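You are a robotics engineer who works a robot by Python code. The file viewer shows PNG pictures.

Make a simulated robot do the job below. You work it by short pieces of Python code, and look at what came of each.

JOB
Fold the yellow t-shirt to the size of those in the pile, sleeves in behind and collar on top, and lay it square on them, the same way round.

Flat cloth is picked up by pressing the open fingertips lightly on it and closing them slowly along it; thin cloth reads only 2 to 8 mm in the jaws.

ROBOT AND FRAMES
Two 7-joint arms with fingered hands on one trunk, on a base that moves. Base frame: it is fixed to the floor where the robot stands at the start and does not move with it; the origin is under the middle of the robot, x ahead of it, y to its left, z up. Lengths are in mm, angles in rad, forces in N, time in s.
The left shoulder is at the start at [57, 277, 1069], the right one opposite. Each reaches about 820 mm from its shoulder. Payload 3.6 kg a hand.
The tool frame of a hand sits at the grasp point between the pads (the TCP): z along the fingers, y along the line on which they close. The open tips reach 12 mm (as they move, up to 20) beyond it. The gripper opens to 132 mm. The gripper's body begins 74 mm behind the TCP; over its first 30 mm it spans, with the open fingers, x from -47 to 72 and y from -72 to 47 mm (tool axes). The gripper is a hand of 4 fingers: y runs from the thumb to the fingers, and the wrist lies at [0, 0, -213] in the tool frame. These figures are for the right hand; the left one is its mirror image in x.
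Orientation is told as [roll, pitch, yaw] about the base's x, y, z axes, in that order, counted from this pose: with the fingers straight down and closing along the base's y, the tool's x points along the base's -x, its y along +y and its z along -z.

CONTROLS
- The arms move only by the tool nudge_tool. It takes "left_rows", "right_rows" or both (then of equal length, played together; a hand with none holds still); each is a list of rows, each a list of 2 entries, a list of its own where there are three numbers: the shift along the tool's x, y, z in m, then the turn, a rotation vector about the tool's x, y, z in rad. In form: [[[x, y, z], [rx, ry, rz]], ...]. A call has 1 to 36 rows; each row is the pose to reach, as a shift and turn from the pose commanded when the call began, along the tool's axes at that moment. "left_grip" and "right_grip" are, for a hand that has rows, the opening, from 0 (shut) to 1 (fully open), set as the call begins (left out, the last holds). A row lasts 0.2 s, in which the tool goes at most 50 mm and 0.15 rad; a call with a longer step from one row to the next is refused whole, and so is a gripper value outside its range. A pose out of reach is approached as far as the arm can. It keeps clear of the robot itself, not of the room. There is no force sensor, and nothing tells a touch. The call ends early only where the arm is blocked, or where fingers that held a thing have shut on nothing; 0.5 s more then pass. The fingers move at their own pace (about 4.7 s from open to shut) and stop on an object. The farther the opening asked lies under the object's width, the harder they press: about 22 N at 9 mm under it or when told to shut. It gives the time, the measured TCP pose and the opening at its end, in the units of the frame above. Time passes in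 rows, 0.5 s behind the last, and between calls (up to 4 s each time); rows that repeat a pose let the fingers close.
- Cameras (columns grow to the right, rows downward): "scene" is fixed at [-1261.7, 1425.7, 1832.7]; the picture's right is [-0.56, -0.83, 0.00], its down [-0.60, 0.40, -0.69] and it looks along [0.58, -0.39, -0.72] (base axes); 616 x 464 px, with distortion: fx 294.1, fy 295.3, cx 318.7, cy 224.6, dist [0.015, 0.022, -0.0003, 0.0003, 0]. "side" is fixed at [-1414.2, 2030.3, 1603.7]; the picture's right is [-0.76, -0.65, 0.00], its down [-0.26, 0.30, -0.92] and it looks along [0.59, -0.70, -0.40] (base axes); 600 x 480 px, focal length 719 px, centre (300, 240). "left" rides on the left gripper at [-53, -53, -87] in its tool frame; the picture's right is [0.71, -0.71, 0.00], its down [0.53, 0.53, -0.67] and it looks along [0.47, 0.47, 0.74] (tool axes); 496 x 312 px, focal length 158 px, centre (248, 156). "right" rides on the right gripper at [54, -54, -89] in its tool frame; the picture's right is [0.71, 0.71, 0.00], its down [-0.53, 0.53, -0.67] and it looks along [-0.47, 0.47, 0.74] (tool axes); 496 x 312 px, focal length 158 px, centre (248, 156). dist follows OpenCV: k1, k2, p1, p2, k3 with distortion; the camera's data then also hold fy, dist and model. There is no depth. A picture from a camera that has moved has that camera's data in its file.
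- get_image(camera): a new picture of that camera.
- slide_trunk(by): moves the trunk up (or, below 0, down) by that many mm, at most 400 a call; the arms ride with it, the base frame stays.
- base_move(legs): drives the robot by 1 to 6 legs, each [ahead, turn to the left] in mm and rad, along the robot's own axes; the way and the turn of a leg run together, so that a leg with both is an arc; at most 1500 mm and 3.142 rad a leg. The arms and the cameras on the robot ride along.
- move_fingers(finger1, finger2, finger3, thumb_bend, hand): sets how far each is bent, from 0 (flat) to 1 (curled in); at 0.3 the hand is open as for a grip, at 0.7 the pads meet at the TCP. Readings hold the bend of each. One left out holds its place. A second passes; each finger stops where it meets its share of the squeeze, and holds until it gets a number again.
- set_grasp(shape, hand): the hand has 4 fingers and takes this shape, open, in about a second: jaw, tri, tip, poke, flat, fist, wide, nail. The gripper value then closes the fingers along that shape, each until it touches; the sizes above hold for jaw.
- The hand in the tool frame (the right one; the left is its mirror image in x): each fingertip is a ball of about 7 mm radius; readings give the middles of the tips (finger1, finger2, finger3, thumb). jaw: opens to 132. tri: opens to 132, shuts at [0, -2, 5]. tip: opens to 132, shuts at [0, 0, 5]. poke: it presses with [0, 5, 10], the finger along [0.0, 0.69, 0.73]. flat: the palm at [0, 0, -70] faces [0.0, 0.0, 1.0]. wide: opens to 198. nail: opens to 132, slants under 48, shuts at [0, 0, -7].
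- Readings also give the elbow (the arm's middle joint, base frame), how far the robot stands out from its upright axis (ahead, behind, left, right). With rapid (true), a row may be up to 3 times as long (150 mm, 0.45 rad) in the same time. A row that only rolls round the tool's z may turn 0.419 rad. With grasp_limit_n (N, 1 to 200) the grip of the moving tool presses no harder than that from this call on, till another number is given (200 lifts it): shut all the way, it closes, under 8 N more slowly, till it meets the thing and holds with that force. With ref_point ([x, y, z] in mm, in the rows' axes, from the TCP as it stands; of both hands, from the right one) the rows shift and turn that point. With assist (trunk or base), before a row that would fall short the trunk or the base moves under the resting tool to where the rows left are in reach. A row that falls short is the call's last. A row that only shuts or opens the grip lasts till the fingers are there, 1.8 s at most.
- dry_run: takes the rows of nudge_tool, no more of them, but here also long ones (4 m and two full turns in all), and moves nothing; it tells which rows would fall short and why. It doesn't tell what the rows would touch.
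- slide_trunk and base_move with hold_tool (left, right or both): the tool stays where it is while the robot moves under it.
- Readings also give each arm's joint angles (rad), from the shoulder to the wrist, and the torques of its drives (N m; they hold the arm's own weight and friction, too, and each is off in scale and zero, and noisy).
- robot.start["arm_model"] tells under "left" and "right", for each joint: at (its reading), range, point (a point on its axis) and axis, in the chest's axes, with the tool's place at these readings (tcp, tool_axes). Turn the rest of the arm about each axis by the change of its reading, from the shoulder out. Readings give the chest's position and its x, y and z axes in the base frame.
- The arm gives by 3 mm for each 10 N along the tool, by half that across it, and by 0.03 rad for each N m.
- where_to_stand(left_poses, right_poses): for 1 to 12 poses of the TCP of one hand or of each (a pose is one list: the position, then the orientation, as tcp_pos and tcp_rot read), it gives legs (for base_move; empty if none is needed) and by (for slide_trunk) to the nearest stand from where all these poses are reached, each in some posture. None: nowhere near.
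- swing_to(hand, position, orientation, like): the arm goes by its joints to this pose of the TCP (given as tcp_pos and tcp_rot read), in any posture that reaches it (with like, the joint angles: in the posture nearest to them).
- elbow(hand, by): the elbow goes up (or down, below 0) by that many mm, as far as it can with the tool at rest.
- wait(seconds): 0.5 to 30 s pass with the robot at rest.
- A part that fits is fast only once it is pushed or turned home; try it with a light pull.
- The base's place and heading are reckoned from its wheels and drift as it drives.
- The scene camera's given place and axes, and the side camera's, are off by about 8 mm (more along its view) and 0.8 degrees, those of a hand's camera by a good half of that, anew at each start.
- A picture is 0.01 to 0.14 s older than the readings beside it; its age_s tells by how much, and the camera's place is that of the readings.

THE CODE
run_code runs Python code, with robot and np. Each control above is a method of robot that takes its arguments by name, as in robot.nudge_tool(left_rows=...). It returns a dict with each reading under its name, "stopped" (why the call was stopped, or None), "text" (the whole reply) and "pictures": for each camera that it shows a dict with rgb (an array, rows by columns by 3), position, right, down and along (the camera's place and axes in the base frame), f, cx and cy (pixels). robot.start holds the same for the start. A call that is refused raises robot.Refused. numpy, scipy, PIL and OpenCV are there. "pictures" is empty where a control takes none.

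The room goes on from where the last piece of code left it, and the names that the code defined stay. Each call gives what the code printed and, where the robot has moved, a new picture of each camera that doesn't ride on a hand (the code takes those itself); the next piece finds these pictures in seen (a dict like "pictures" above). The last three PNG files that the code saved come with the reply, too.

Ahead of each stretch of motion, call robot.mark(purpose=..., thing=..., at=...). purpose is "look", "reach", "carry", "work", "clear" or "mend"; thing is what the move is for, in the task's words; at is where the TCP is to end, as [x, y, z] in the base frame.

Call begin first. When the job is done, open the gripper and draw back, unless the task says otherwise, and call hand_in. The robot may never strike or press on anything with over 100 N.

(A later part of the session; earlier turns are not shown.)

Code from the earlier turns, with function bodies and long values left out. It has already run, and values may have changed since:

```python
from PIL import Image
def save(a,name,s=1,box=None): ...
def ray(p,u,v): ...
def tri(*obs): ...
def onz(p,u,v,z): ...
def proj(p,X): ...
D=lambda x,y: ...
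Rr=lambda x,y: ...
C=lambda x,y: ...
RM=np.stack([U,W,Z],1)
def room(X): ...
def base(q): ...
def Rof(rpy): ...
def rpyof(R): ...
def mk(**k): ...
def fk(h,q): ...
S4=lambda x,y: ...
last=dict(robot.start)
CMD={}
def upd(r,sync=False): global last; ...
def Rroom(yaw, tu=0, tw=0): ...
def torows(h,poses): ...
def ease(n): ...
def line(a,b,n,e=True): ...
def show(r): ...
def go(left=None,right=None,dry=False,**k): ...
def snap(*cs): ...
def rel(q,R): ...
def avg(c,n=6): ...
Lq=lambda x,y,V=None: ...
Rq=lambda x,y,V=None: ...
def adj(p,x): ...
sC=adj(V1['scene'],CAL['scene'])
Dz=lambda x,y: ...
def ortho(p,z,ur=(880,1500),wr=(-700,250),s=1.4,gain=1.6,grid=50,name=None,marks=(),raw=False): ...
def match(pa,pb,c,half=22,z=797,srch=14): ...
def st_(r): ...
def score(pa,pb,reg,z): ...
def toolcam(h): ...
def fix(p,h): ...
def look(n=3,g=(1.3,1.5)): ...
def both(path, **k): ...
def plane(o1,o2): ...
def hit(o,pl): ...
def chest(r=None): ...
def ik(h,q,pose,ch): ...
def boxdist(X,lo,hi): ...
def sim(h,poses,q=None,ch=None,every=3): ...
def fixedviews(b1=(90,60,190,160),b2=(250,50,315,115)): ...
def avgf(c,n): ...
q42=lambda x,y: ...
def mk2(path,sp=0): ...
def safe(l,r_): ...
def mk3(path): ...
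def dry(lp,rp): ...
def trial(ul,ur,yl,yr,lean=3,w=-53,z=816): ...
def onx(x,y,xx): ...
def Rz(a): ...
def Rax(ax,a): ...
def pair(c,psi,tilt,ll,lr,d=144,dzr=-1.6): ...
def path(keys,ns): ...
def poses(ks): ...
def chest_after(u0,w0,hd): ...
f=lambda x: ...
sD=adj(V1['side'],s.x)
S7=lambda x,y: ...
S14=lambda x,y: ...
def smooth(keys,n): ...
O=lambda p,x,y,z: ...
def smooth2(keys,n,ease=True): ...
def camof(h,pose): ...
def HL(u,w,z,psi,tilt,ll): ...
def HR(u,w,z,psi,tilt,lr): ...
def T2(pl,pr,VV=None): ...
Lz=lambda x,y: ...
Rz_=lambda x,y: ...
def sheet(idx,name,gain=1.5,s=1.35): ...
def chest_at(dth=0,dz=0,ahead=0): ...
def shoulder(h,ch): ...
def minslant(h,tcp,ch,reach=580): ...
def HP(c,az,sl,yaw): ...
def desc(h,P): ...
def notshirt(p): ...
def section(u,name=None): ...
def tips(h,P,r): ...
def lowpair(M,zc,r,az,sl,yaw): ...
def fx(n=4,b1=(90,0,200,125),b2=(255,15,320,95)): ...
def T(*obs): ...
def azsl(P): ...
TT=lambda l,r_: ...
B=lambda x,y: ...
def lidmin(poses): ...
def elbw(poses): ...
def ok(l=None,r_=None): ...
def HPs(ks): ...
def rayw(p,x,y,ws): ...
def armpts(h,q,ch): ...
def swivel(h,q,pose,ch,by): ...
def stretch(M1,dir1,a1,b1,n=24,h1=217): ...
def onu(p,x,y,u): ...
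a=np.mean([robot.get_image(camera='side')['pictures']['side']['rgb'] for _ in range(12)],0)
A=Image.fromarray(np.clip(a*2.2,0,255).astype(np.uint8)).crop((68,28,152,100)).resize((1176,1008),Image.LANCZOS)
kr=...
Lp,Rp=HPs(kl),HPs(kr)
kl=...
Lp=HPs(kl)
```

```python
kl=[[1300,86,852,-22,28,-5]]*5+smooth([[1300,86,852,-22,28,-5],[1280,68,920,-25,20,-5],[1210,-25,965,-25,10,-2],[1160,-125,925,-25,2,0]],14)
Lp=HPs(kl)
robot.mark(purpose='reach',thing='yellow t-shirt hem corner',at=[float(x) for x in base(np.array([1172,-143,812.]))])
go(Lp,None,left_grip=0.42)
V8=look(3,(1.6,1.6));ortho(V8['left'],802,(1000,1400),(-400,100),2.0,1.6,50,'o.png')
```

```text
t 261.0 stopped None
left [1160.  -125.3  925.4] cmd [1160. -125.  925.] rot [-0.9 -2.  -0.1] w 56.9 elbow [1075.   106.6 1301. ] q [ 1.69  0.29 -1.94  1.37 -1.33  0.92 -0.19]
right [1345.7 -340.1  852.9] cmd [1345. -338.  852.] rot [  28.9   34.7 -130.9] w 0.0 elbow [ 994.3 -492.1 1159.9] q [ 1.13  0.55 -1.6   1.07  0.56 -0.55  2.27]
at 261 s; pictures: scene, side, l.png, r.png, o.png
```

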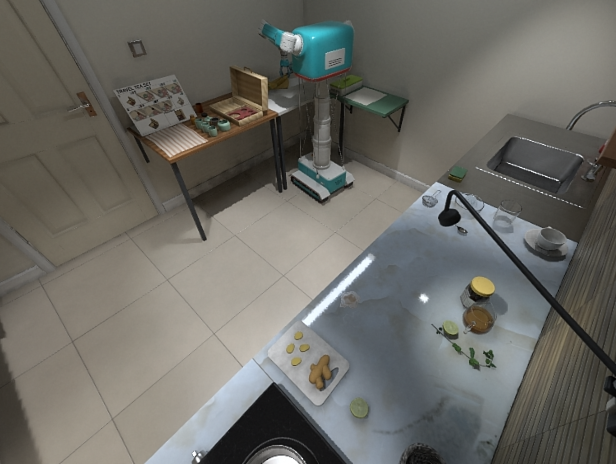

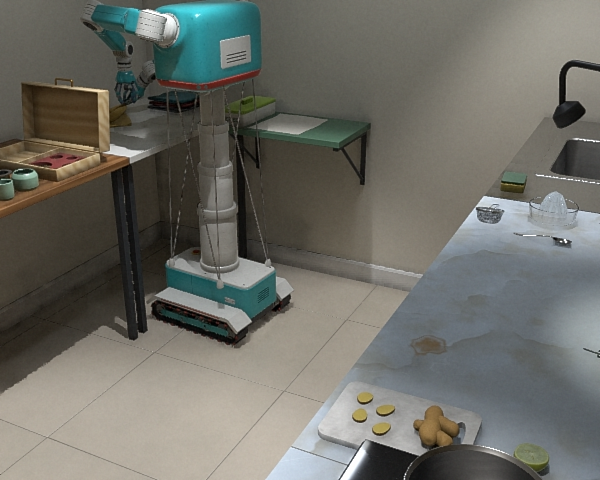

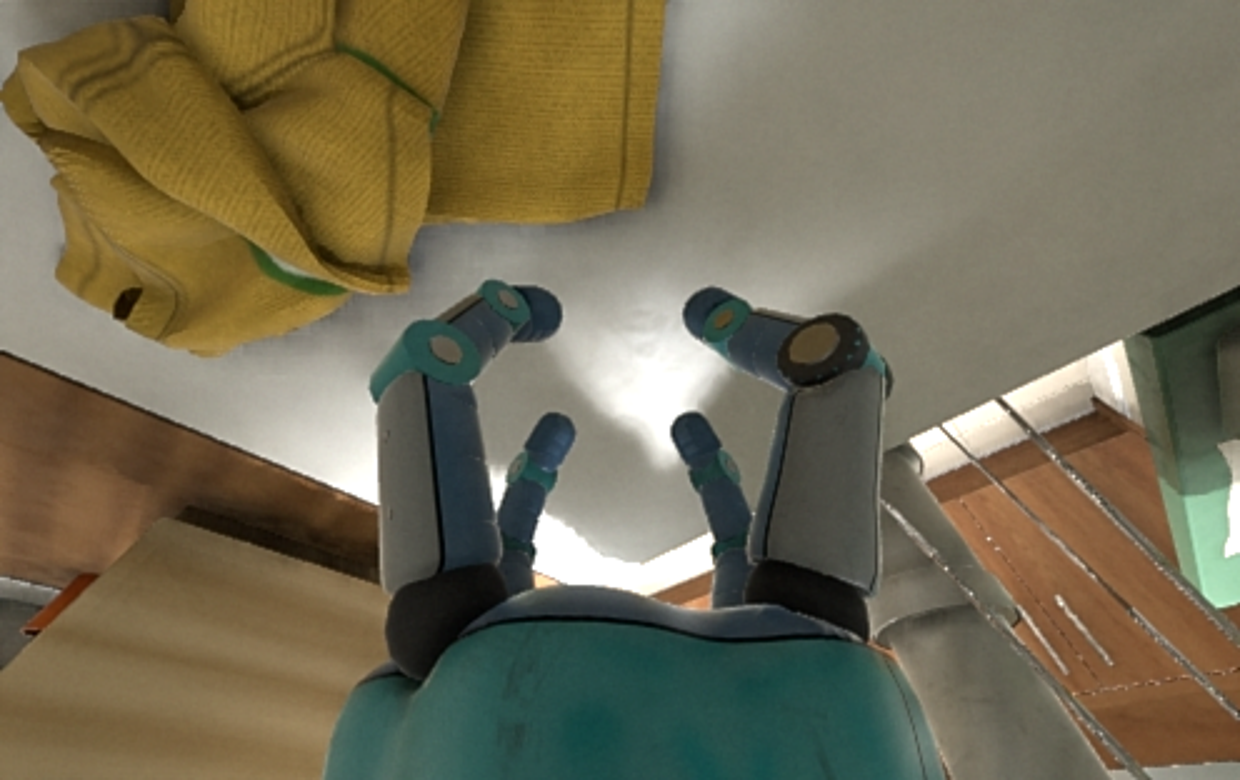

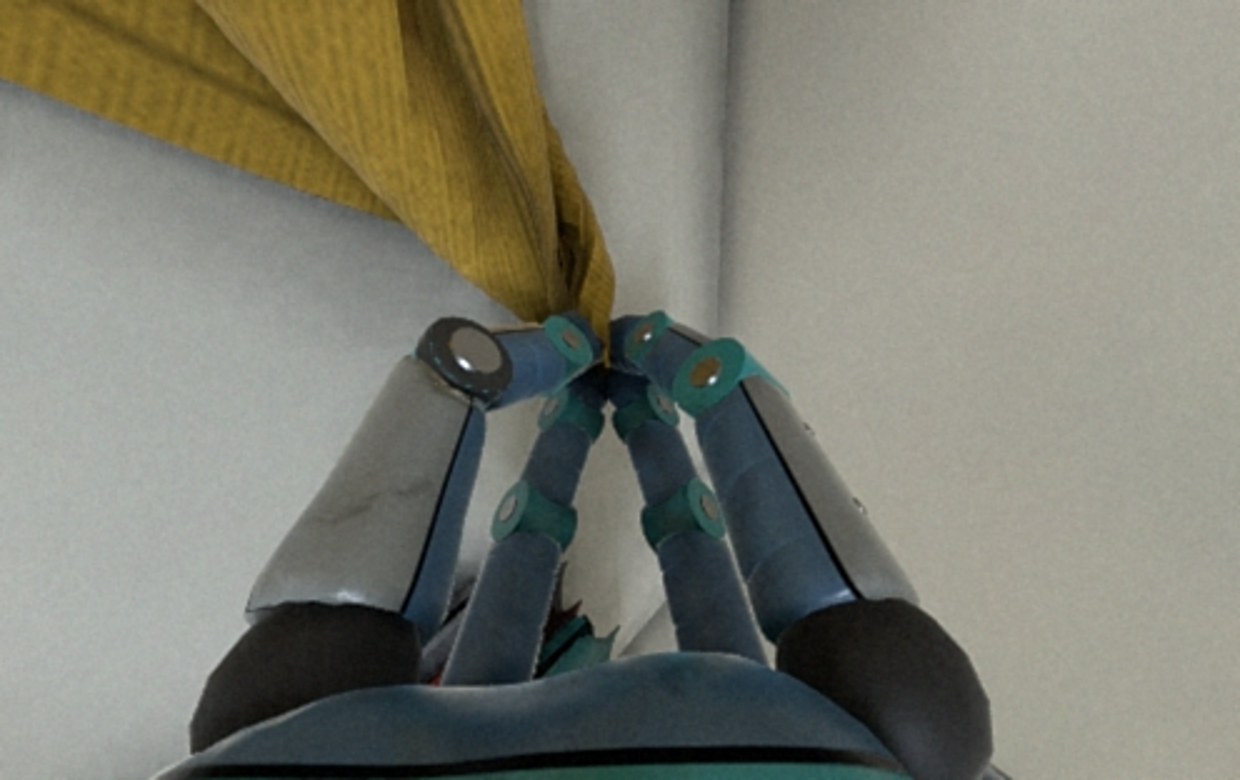

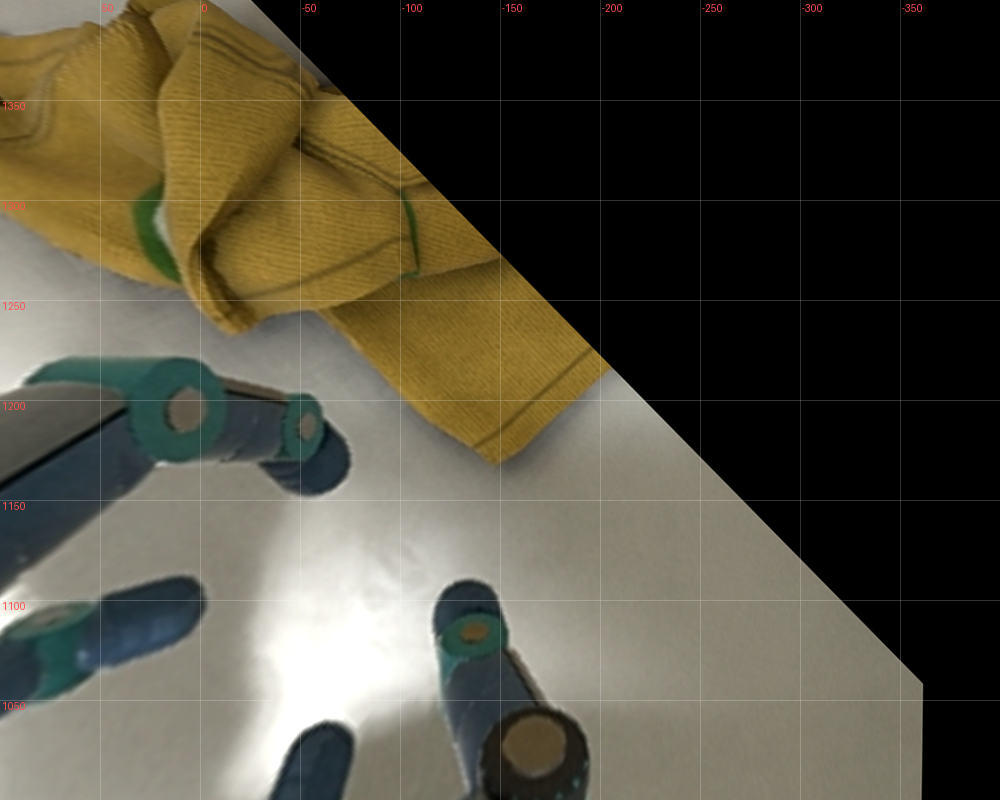

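```python
p=fix(avg('left',10),'left')
im=Image.fromarray(np.clip(p['rgb']*2.0,0,255).astype(np.uint8)).crop((150,0,300,110)).resize((1350,990),Image.LANCZOS);im.save('l.png')
a=np.mean([robot.get_image(camera='side')['pictures']['side']['rgb'] for _ in range(12)],0)
A=Image.fromarray(np.clip(a*2.2,0,255).astype(np.uint8)).crop((100,85,160,135)).resize((1080,900),Image.LANCZOS);A.save('f.png')
q=fix(avg('right',6),'right');ortho(q,802,(1150,1450),(-420,-120),3,1.8,50,'o.png')
print(room(onz(p,645/2.5,208/2.5,802)),room(onz(p,645/2.5,208/2.5,812)))
print(T((p,645/2.5,208/2.5),(sD,60+430/6,20+630/6)))
```

```text
[1166.3 -147.3  802. ] [1168.6 -148.9  812. ]
(array([1169., -146.,  805.]), [2.6, 2.6])
at 261 s; pictures: l.png, f.png, o.png
```

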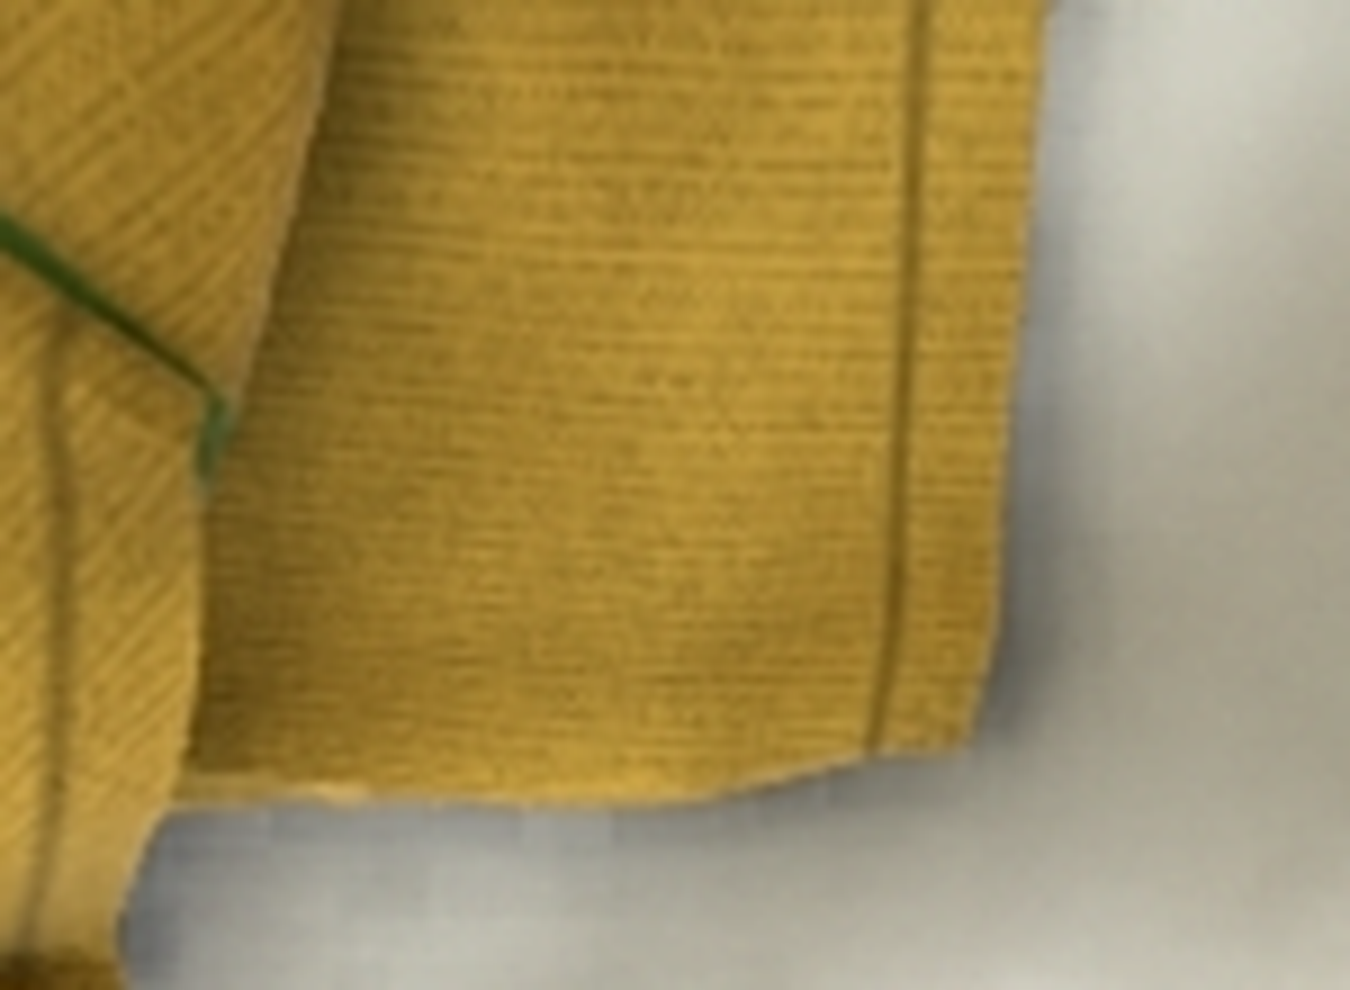

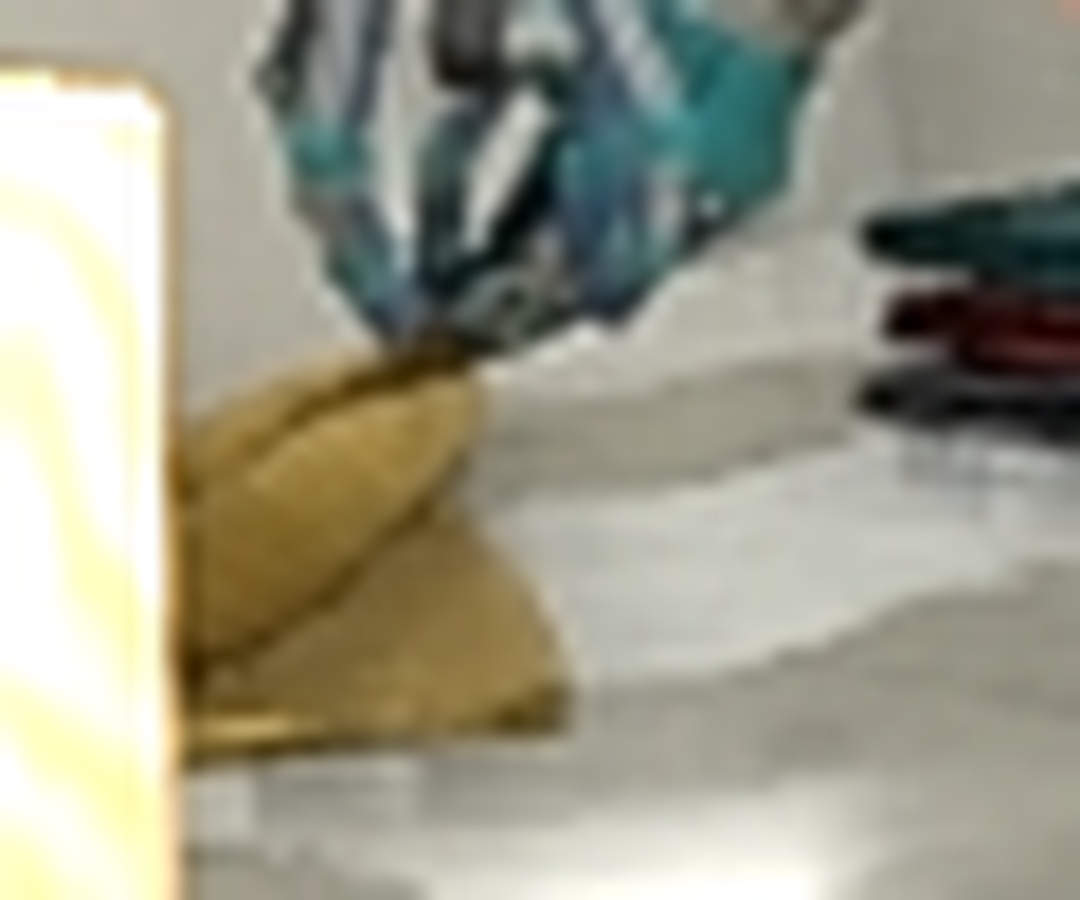

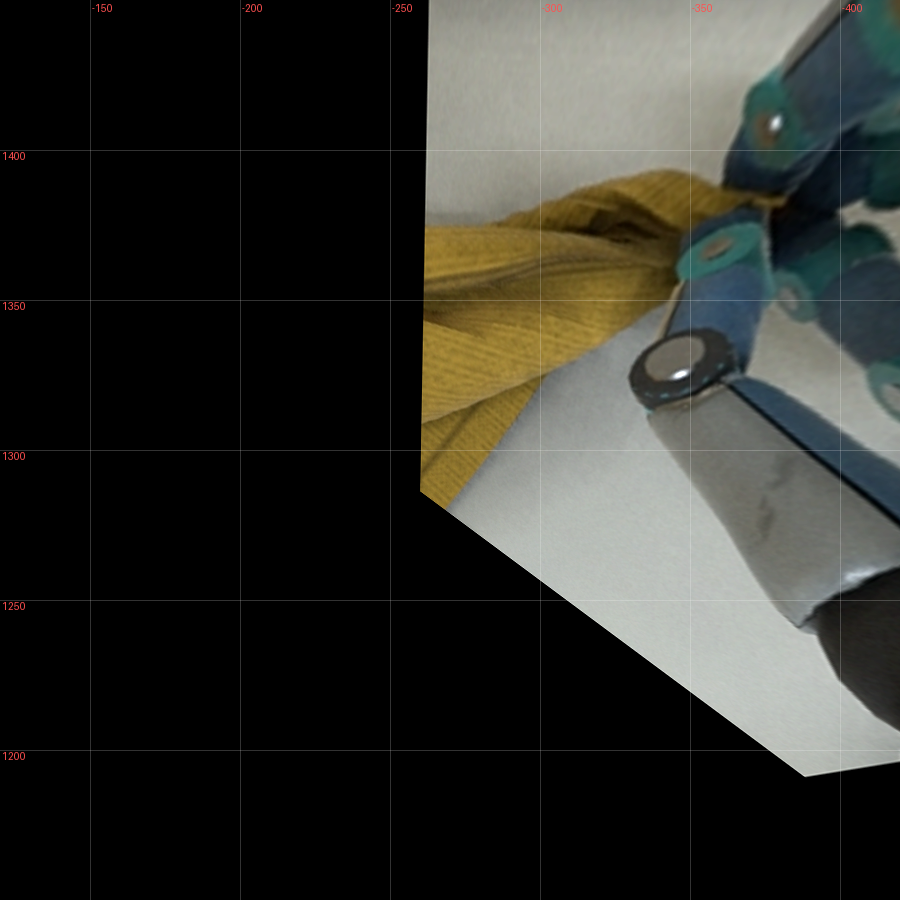

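```python
P1=HP([1188,-148,835],0,0,45);P2=HP([1188,-148,811],0,0,45)
Lp=line(CMD['left'],P1,8)+line(P1,P2,4)
sim('left',Lp,every=4)
if ok(Lp,None):
    go(Lp,None,left_grip=0.36)
    V9=look(2,(1.6,1.6));save(np.clip(V9['left']['rgb']*1.6,0,255).astype(np.uint8),'l.png',2.5)
```

```text
left 3 q [ 1.59  0.16 -1.97  1.13 -1.27  0.93  0.08] minmargin 0.57 j2 err 0.000 elbow [1068.   80. 1256.] wrist [1170. -136. 1093.] lid 241
left 7 q [ 1.46  0.02 -1.99  0.8  -1.2   0.96  0.29] minmargin 0.42 j2 err 0.000 elbow [1048.   51. 1205.] wrist [1188. -148. 1048.] lid 230
left 11 q [ 1.39 -0.04 -2.    0.68 -1.21  0.96  0.23] minmargin 0.36 j2 err 0.000 elbow [1037.   43. 1181.] wrist [1188. -148. 1024.] lid 226
reach True lid 206 relbow 0
t 263.9 stopped None
left [1188.2 -148.2  814.4] cmd [1188. -148.  811.] rot [-0.2 -0.2 44.7] w 46.8 elbow [1040.2   46.  1186. ] q [ 1.4  -0.02 -1.99  0.72 -1.23  0.96  0.25]
right [1345.5 -340.   853.3] cmd [1345. -338.  852.] rot [  29.    34.7 -130.9] w 0.0 elbow [ 994.3 -492.1 1159.9] q [ 1.13  0.54 -1.6   1.07  0.56 -0.55  2.27]
at 264 s; pictures: scene, side, r.png, l.png
```

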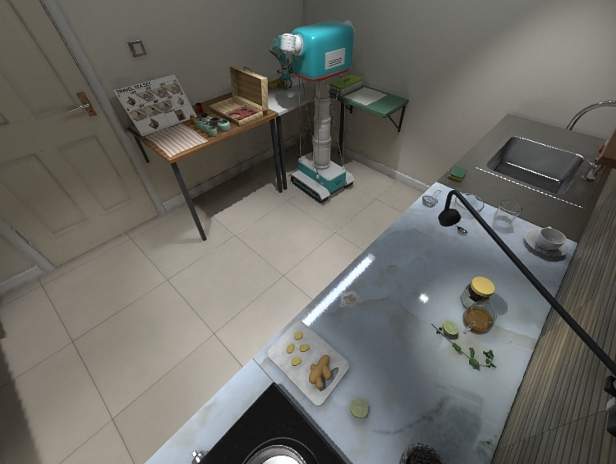

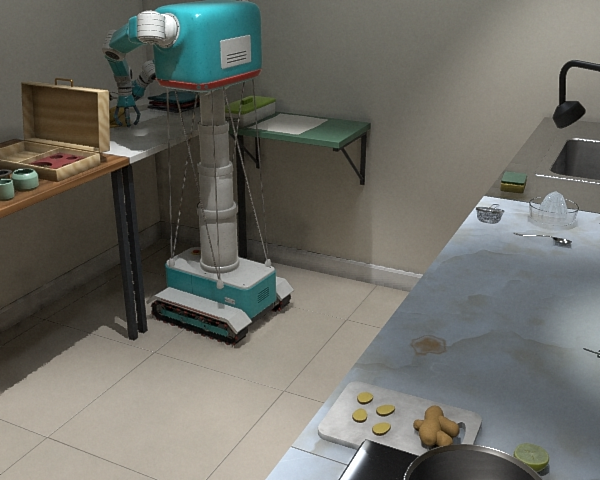

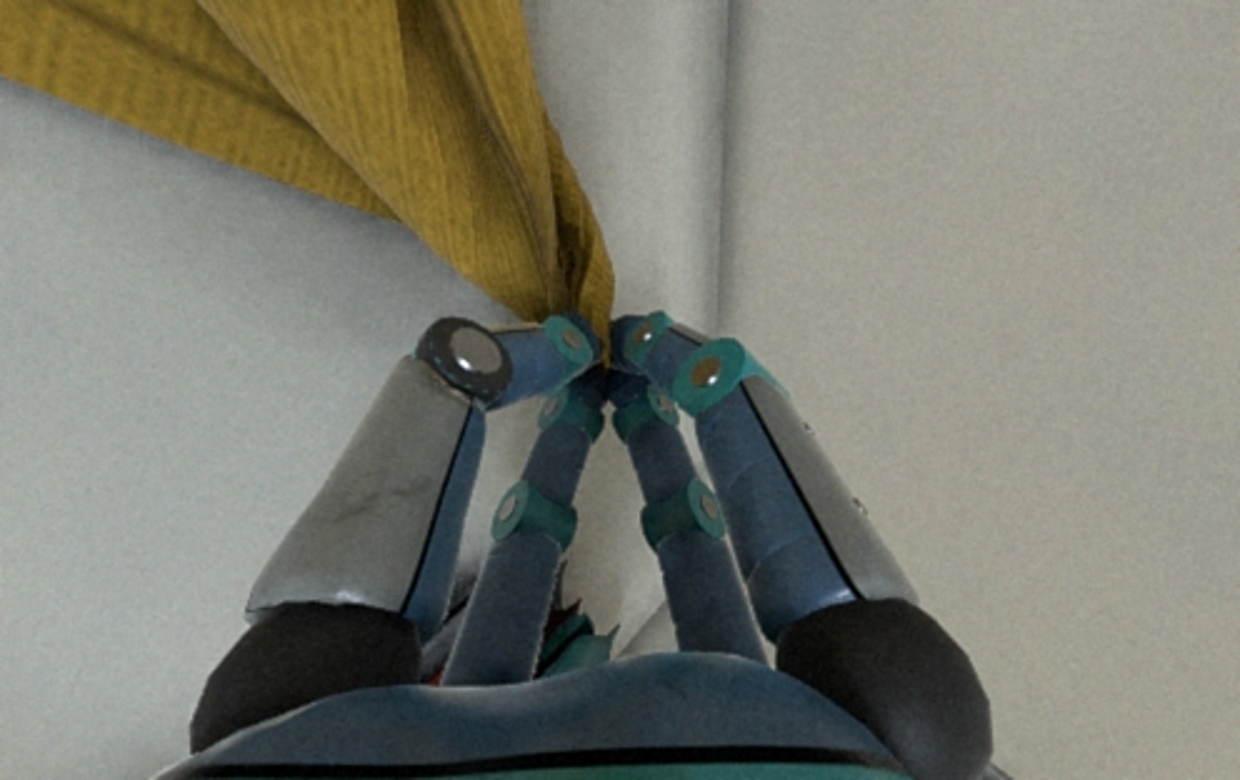

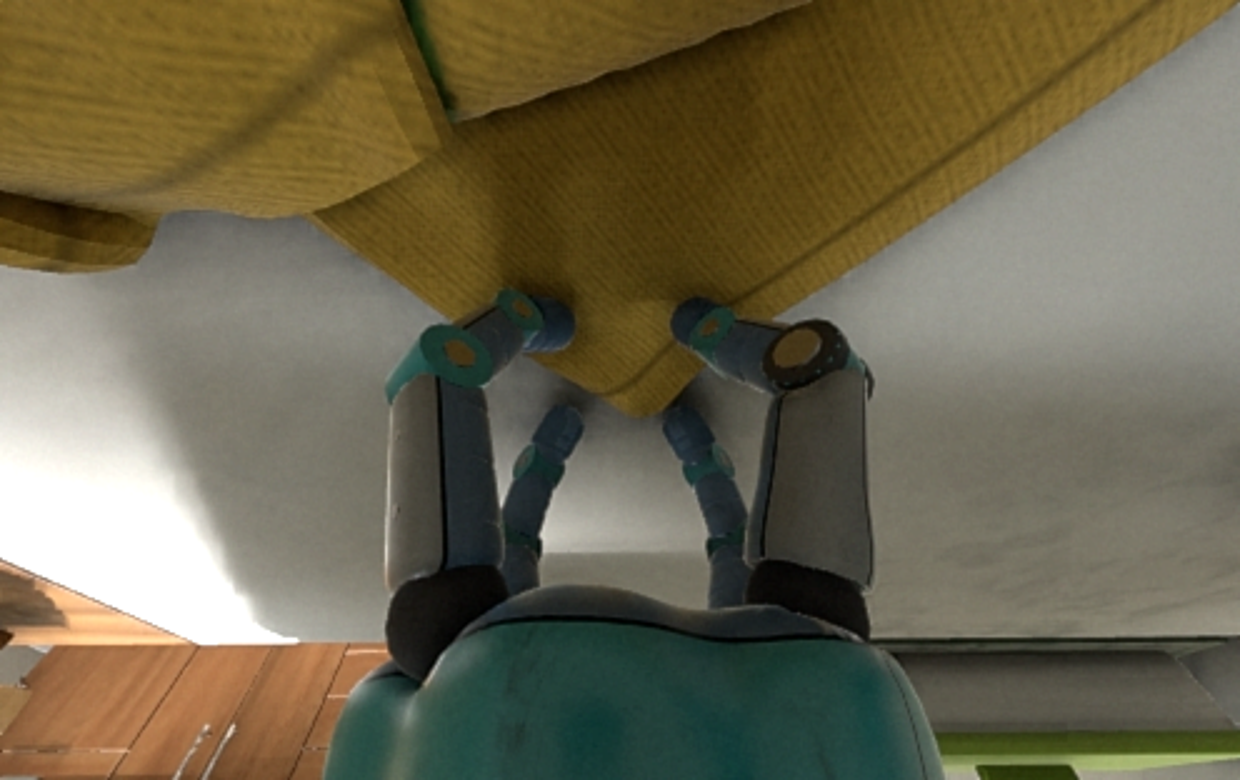

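```python
P2=CMD['left']
Lp=[P2]*10+line(P2,HP([1186,-146,862],0,0,47),4)
go(Lp,None,left_grip=0.0)
V10=look(2,(1.6,1.6));save(np.clip(V10['left']['rgb']*1.6,0,255).astype(np.uint8),'l.png',2.5)
print(last['left_fingertips'])
```

```text
t 269.3 stopped None
left [1185.6 -146.1  863.4] cmd [1186. -146.  862.] rot [ 0.1  0.3 46.9] w 5.5 elbow [1058.3   61.1 1236. ] q [ 1.55  0.08 -2.    0.94 -1.18  0.95  0.38]
right [1345.9 -340.   852.8] cmd [1345. -338.  852.] rot [  28.9   34.6 -130.9] w 0.0 elbow [ 994.6 -491.  1161. ] q [ 1.13  0.54 -1.6   1.07  0.56 -0.55  2.27]
[[-10.4, 0.2, 5.5], [0.1, 2.8, 8.7], [10.4, 0.2, 7.2], [-0.2, -9.9, 3.1]]
at 269 s; pictures: scene, side, r.png, l.png
```

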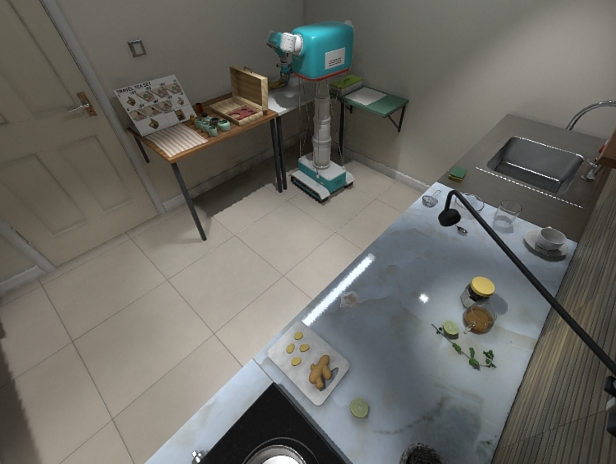

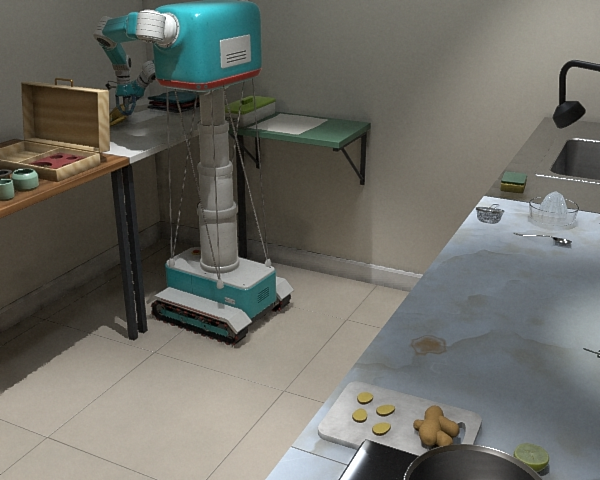

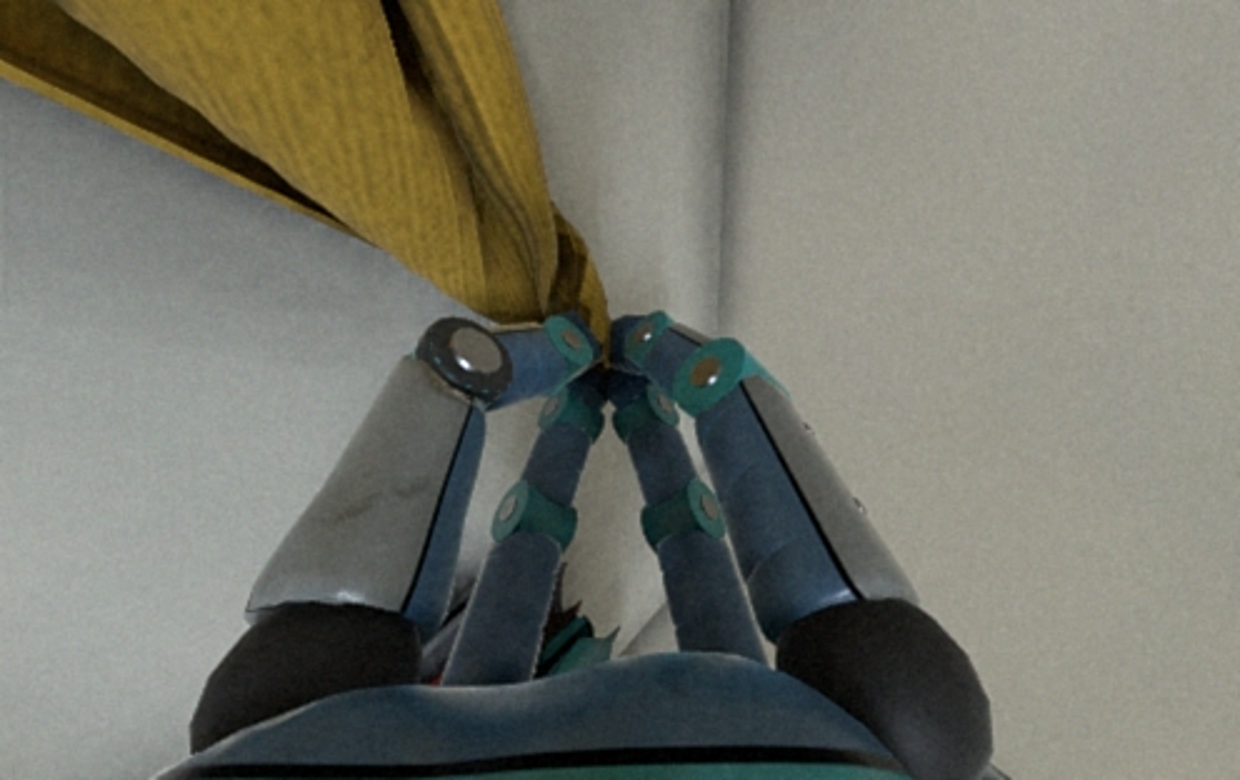

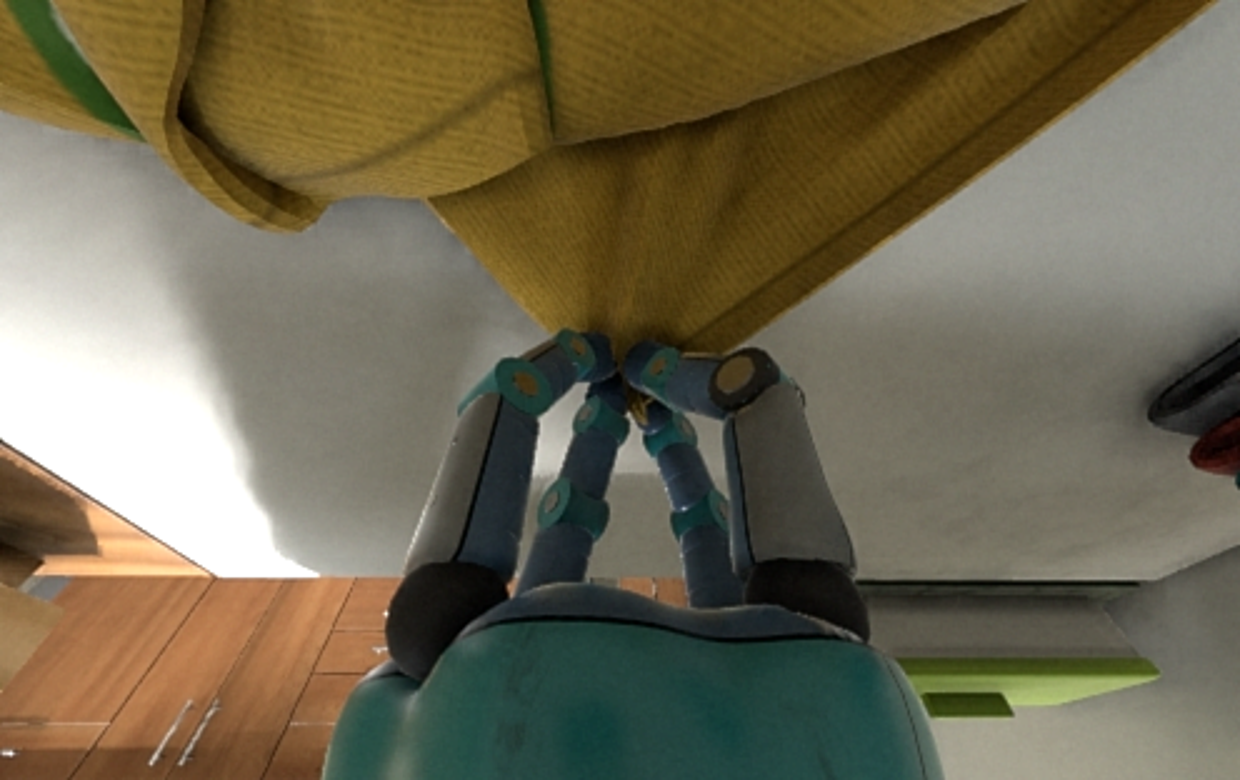

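```python
def plan_lift():
    kl=smooth([[1186,-146,862,-30,0,47],[1130,-105,1000,-40,8,52],[1070,-85,1170,-50,20,60],[1030,-100,1315,-55,30,65]],22)
    kr=smooth([[1345,-338,852,5,44,-140],[1335,-275,1000,12,42,-125],[1325,-190,1170,20,45,-105],[1312,-135,1315,25,50,-88]],22)
    return HPs(kl),HPs(kr)
def plan_lay():
    kl=smooth([[1030,-100,1315,-55,30,65],[1005,-300,1300,-65,35,70],[1000,-290,1215,-65,28,72],[1000,-130,1030,-60,15,76],[1000,55,835,-50,0,80]],30)
    kr=smooth([[1312,-135,1315,25,50,-88],[1300,-300,1300,12,45,-85],[1295,-290,1215,12,40,-80],[1295,-130,1030,25,40,-70],[1295,55,835,38,52,-60]],30)
    return HPs(kl),HPs(kr)
L1,R1=plan_lift();L2,R2=plan_lay()
print([round(np.linalg.norm(a[0]-b[0])) for a,b in zip(L1,R1)])
for dz in (0,-110):
    ch=chest_at(0,dz);print('dz',dz)
    for h,P in (('left',L1+L2),('right',R1+R2)):
        q,_=ik(h,last[h+'_joint angles'],CMD[h],ch);sim(h,P,q=q,ch=ch,every=6)
```

```text
[250, 251, 252, 255, 257, 260, 263, 265, 267, 269, 271, 273, 275, 277, 278, 279, 280, 282, 283, 283, 284, 284]
dz 0
left 5 q [ 1.78  0.29 -2.04  1.43 -1.26  0.8   0.7 ] minmargin 0.53 j3 err 0.000 elbow [1072.  100. 1327.] wrist [1144. -114. 1146.] lid 282
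left 11 q [ 2.25  0.71 -2.    2.09 -1.31  0.69  1.15] minmargin 0.42 j4 err 0.000 elbow [1006.  188. 1494.] wrist [1046.  -43. 1324.] lid 336
left 17 q [ 2.5   0.99 -1.79  2.18 -1.03  0.82  1.17] minmargin 0.33 j4 err 0.000 elbow [ 930.  260. 1546.] wrist [ 981.  -14. 1468.] lid 409
left 23 q [ 2.54  0.98 -1.74  2.13 -0.97  0.84  1.19] minmargin 0.39 j4 err 0.000 elbow [ 918.  256. 1554.] wrist [ 968.  -24. 1498.] lid 443
left 29 q [ 2.56  0.57 -1.7   1.83 -0.96  0.69  1.39] minmargin 0.40 j1 err 0.000 elbow [ 929.  128. 1562.] wrist [ 956. -149. 1484.] lid 495
left 35 q [ 2.52  0.33 -1.73  1.7  -0.95  0.64  1.48] minmargin 0.44 j1 err 0.000 elbow [ 938.   56. 1534.] wrist [ 956. -211. 1425.] lid 492
left 41 q [ 2.64  0.07 -2.34  2.16 -1.29 -0.05  1.91] minmargin 0.23 j3 err 0.000 elbow [ 907.  -12. 1514.] wrist [ 972.  -88. 1243.] lid 361
left 47 q [ 2.25 -0.5  -2.92  2.13 -0.93 -0.6   1.63] minmargin -0.35 j3 err 0.000 elbow [ 927. -100. 1336.] wrist [ 993.   28. 1085.] lid 217
left 51 q [ 2.05 -0.51 -3.07  2.07 -0.91 -0.61  1.58] minmargin -0.50 j3 err 0.000 elbow [ 949.  -89. 1294.] wrist [1000.   55. 1048.] lid 190
right 5 q [ 1.29  0.63 -1.64  1.3   0.73 -0.66  2.14] minmargin 0.86 j7 err 0.000 elbow [1008. -504. 1219.] wrist [1197. -328. 1087.] lid 559
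right 11 q [ 1.69  0.68 -1.62  1.5   1.13 -0.8   1.74] minmargin 0.95 j3 err 0.000 elbow [1017. -482. 1344.] wrist [1188. -259. 1274.] lid 484
right 17 q [ 1.94  0.66 -1.51  1.42  1.41 -0.89  1.32] minmargin 1.03 j1 err 0.000 elbow [1003. -448. 1419.] wrist [1169. -212. 1420.] lid 483
right 23 q [ 1.98  0.67 -1.48  1.4   1.46 -0.92  1.21] minmargin 0.99 j1 err 0.000 elbow [ 996. -448. 1434.] wrist [1163. -212. 1452.] lid 501
right 29 q [ 1.96  0.93 -1.53  1.57  1.47 -0.98  1.05] minmargin 0.94 j4 err 0.000 elbow [ 963. -521. 1438.] wrist [1154. -304. 1455.] lid 593
right 35 q [ 1.89  0.99 -1.59  1.65  1.44 -0.97  0.96] minmargin 0.86 j4 err 0.000 elbow [ 961. -544. 1418.] wrist [1158. -333. 1402.] lid 602
right 41 q [ 1.63  0.47 -1.69  1.43  1.06 -0.75  1.21] minmargin 0.87 j3 err 0.000 elbow [1035. -427. 1306.] wrist [1171. -193. 1201.] lid 402
right 47 q [ 1.27 -0.28 -1.78  0.34  1.14 -0.27  0.81] minmargin 0.12 j2 err 0.000 elbow [ 967. -240. 1145.] wrist [1164.  -74. 1012.] lid 258
right 48 q [ 1.19 -0.39 -1.74  0.13  1.39 -0.2   0.44] minmargin 0.01 j2 err 0.059 elbow [ 941. -217. 1127.] wrist [1152.  -74.  990.] lid 245
right 49 q [ 1.21 -0.36 -1.98  0.23  1.25 -0.15  0.84] minmargin 0.04 j2 err 0.085 elbow [ 947. -227. 1125.] wrist [1145.  -73.  981.] lid 234
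right 50 q [ 1.18 -0.38 -1.94  0.21  1.19 -0.14  0.84] minmargin 0.03 j2 err 0.107 elbow [ 942. -224. 1121.] wrist [1140.  -72.  975.] lid 228
right 51 q [ 1.16 -0.38 -1.81  0.2   1.05 -0.15  0.84] minmargin 0.02 j2 err 0.110 elbow [ 940. -222. 1120.] wrist [1138.  -69.  975.] lid 226
dz -110
left 5 q [ 1.95  0.43 -1.92  1.54 -1.14  0.97  0.65] minmargin 0.65 j3 err 0.000 elbow [1060.  125. 1286.] wrist [1144. -114. 1146.] lid 238
left 11 q [ 2.32  0.85 -1.8   1.99 -1.03  0.98  0.93] minmargin 0.52 j4 err 0.000 elbow [ 978.  226. 1407.] wrist [1046.  -43. 1324.] lid 318
left 17 q [ 2.54  1.02 -1.62  1.9  -0.81  1.14  0.98] minmargin 0.42 j1 err 0.000 elbow [ 913.  266. 1444.] wrist [ 981.  -14. 1468.] lid 364
left 23 q [ 2.59  0.99 -1.59  1.81 -0.77  1.16  1.01] minmargin 0.38 j1 err 0.000 elbow [ 905.  255. 1453.] wrist [ 968.  -24. 1498.] lid 373
left 29 q [ 2.61  0.6  -1.58  1.54 -0.76  1.    1.18] minmargin 0.36 j1 err 0.000 elbow [ 914.  136. 1462.] wrist [ 956. -149. 1484.] lid 397
left 35 q [ 2.58  0.4  -1.62  1.47 -0.75  0.93  1.27] minmargin 0.39 j1 err 0.000 elbow [ 921.   76. 1444.] wrist [ 956. -211. 1425.] lid 401
left 41 q [ 2.52  0.55 -2.    2.17 -1.02  0.53  1.52] minmargin 0.35 j4 err 0.000 elbow [ 949.  126. 1437.] wrist [ 972.  -88. 1243.] lid 344
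left 47 q [ 2.53 -0.08 -2.74  2.33 -1.23 -0.34  1.7 ] minmargin -0.17 j3 err 0.000 elbow [ 931.  -35. 1361.] wrist [ 993.   28. 1085.] lid 217
left 51 q [ 2.39 -0.18 -2.87  2.31 -1.14 -0.44  1.58] minmargin -0.30 j3 err 0.000 elbow [ 954.  -49. 1314.] wrist [1000.   55. 1048.] lid 190
right 5 q [ 1.47  0.77 -1.59  1.48  0.94 -0.79  2.04] minmargin 0.97 j7 err 0.000 elbow [1005. -525. 1178.] wrist [1197. -328. 1087.] lid 559
right 11 q [ 1.82  0.73 -1.49  1.45  1.37 -0.95  1.54] minmargin 1.06 j6 err 0.000 elbow [1004. -482. 1280.] wrist [1188. -259. 1274.] lid 484
right 17 q [ 2.04  0.61 -1.35  1.17  1.58 -1.08  1.07] minmargin 0.92 j6 err 0.000 elbow [ 991. -426. 1340.] wrist [1169. -212. 1420.] lid 483
right 23 q [ 2.09  0.6  -1.32  1.1   1.62 -1.12  0.95] minmargin 0.88 j1 err 0.000 elbow [ 985. -417. 1353.] wrist [1163. -212. 1452.] lid 501
right 29 q [ 2.05  0.86 -1.35  1.29  1.61 -1.21  0.82] minmargin 0.80 j6 err 0.000 elbow [ 961. -494. 1354.] wrist [1154. -304. 1455.] lid 593
right 35 q [ 1.97  0.96 -1.4   1.44  1.59 -1.21  0.75] minmargin 0.80 j6 err 0.000 elbow [ 956. -528. 1332.] wrist [1158. -333. 1402.] lid 602
right 41 q [ 1.75  0.56 -1.53  1.47  1.28 -0.91  1.04] minmargin 0.96 j2 err 0.000 elbow [1026. -440. 1246.] wrist [1171. -193. 1201.] lid 402
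right 47 q [ 1.49  0.02 -1.64  0.95  0.85 -0.55  1.18] minmargin 0.42 j2 err 0.000 elbow [1023. -306. 1113.] wrist [1164.  -74. 1012.] lid 258
right 51 q [ 1.41 -0.18 -1.67  0.63  0.88 -0.39  1.07] minmargin 0.22 j2 err 0.000 elbow [ 995. -257. 1077.] wrist [1163.  -48.  966.] lid 226
at 269 s; pictures: none, as the robot has not moved
```

```python
robot.mark(purpose='work',thing='yellow t-shirt',at=[float(x) for x in L1[-1][0]])
r=robot.slide_trunk(by=-110,hold_tool='both');upd(r);show(r)
L1,R1=plan_lift()
if not r['stopped'] and ok(L1,R1):
    go(L1,R1)
    V11=look(3,(1.6,1.6));fx(6,(60,0,220,150),(245,0,325,100))
```

```text
t 271.7 stopped None
left [1186.5 -145.7  863.8] cmd [1186. -146.  862.] rot [ 0.1  0.2 47.2] w 5.5 elbow [1072.3   84.3 1213.8] q [ 1.79  0.25 -1.92  1.21 -1.11  1.04  0.46]
right [1345.8 -339.7  854. ] cmd [1345. -338.  852.] rot [  29.    34.6 -130.9] w 0.0 elbow [1001.9 -531.8 1125. ] q [ 1.32  0.75 -1.57  1.4   0.72 -0.74  2.23]
reach True lid 160 relbow -531
t 276.7 stopped None
left [1029.8 -100.5 1315.8] cmd [1030. -100. 1315.] rot [-26.5  14.3  61.7] w 5.5 elbow [ 908.3  264.6 1449.1] q [ 2.6   1.02 -1.57  1.83 -0.78  1.2   1.01]
right [1312.2 -135.6 1316.3] cmd [1312. -135. 1315.] rot [ 47.5  17.4 -80.6] w 0.0 elbow [ 990.1 -410.3 1351.9] q [ 2.11  0.59 -1.3   1.09  1.6  -1.14  0.97]
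at 278 s; pictures: scene, side, l.png, r.png, f.png
```

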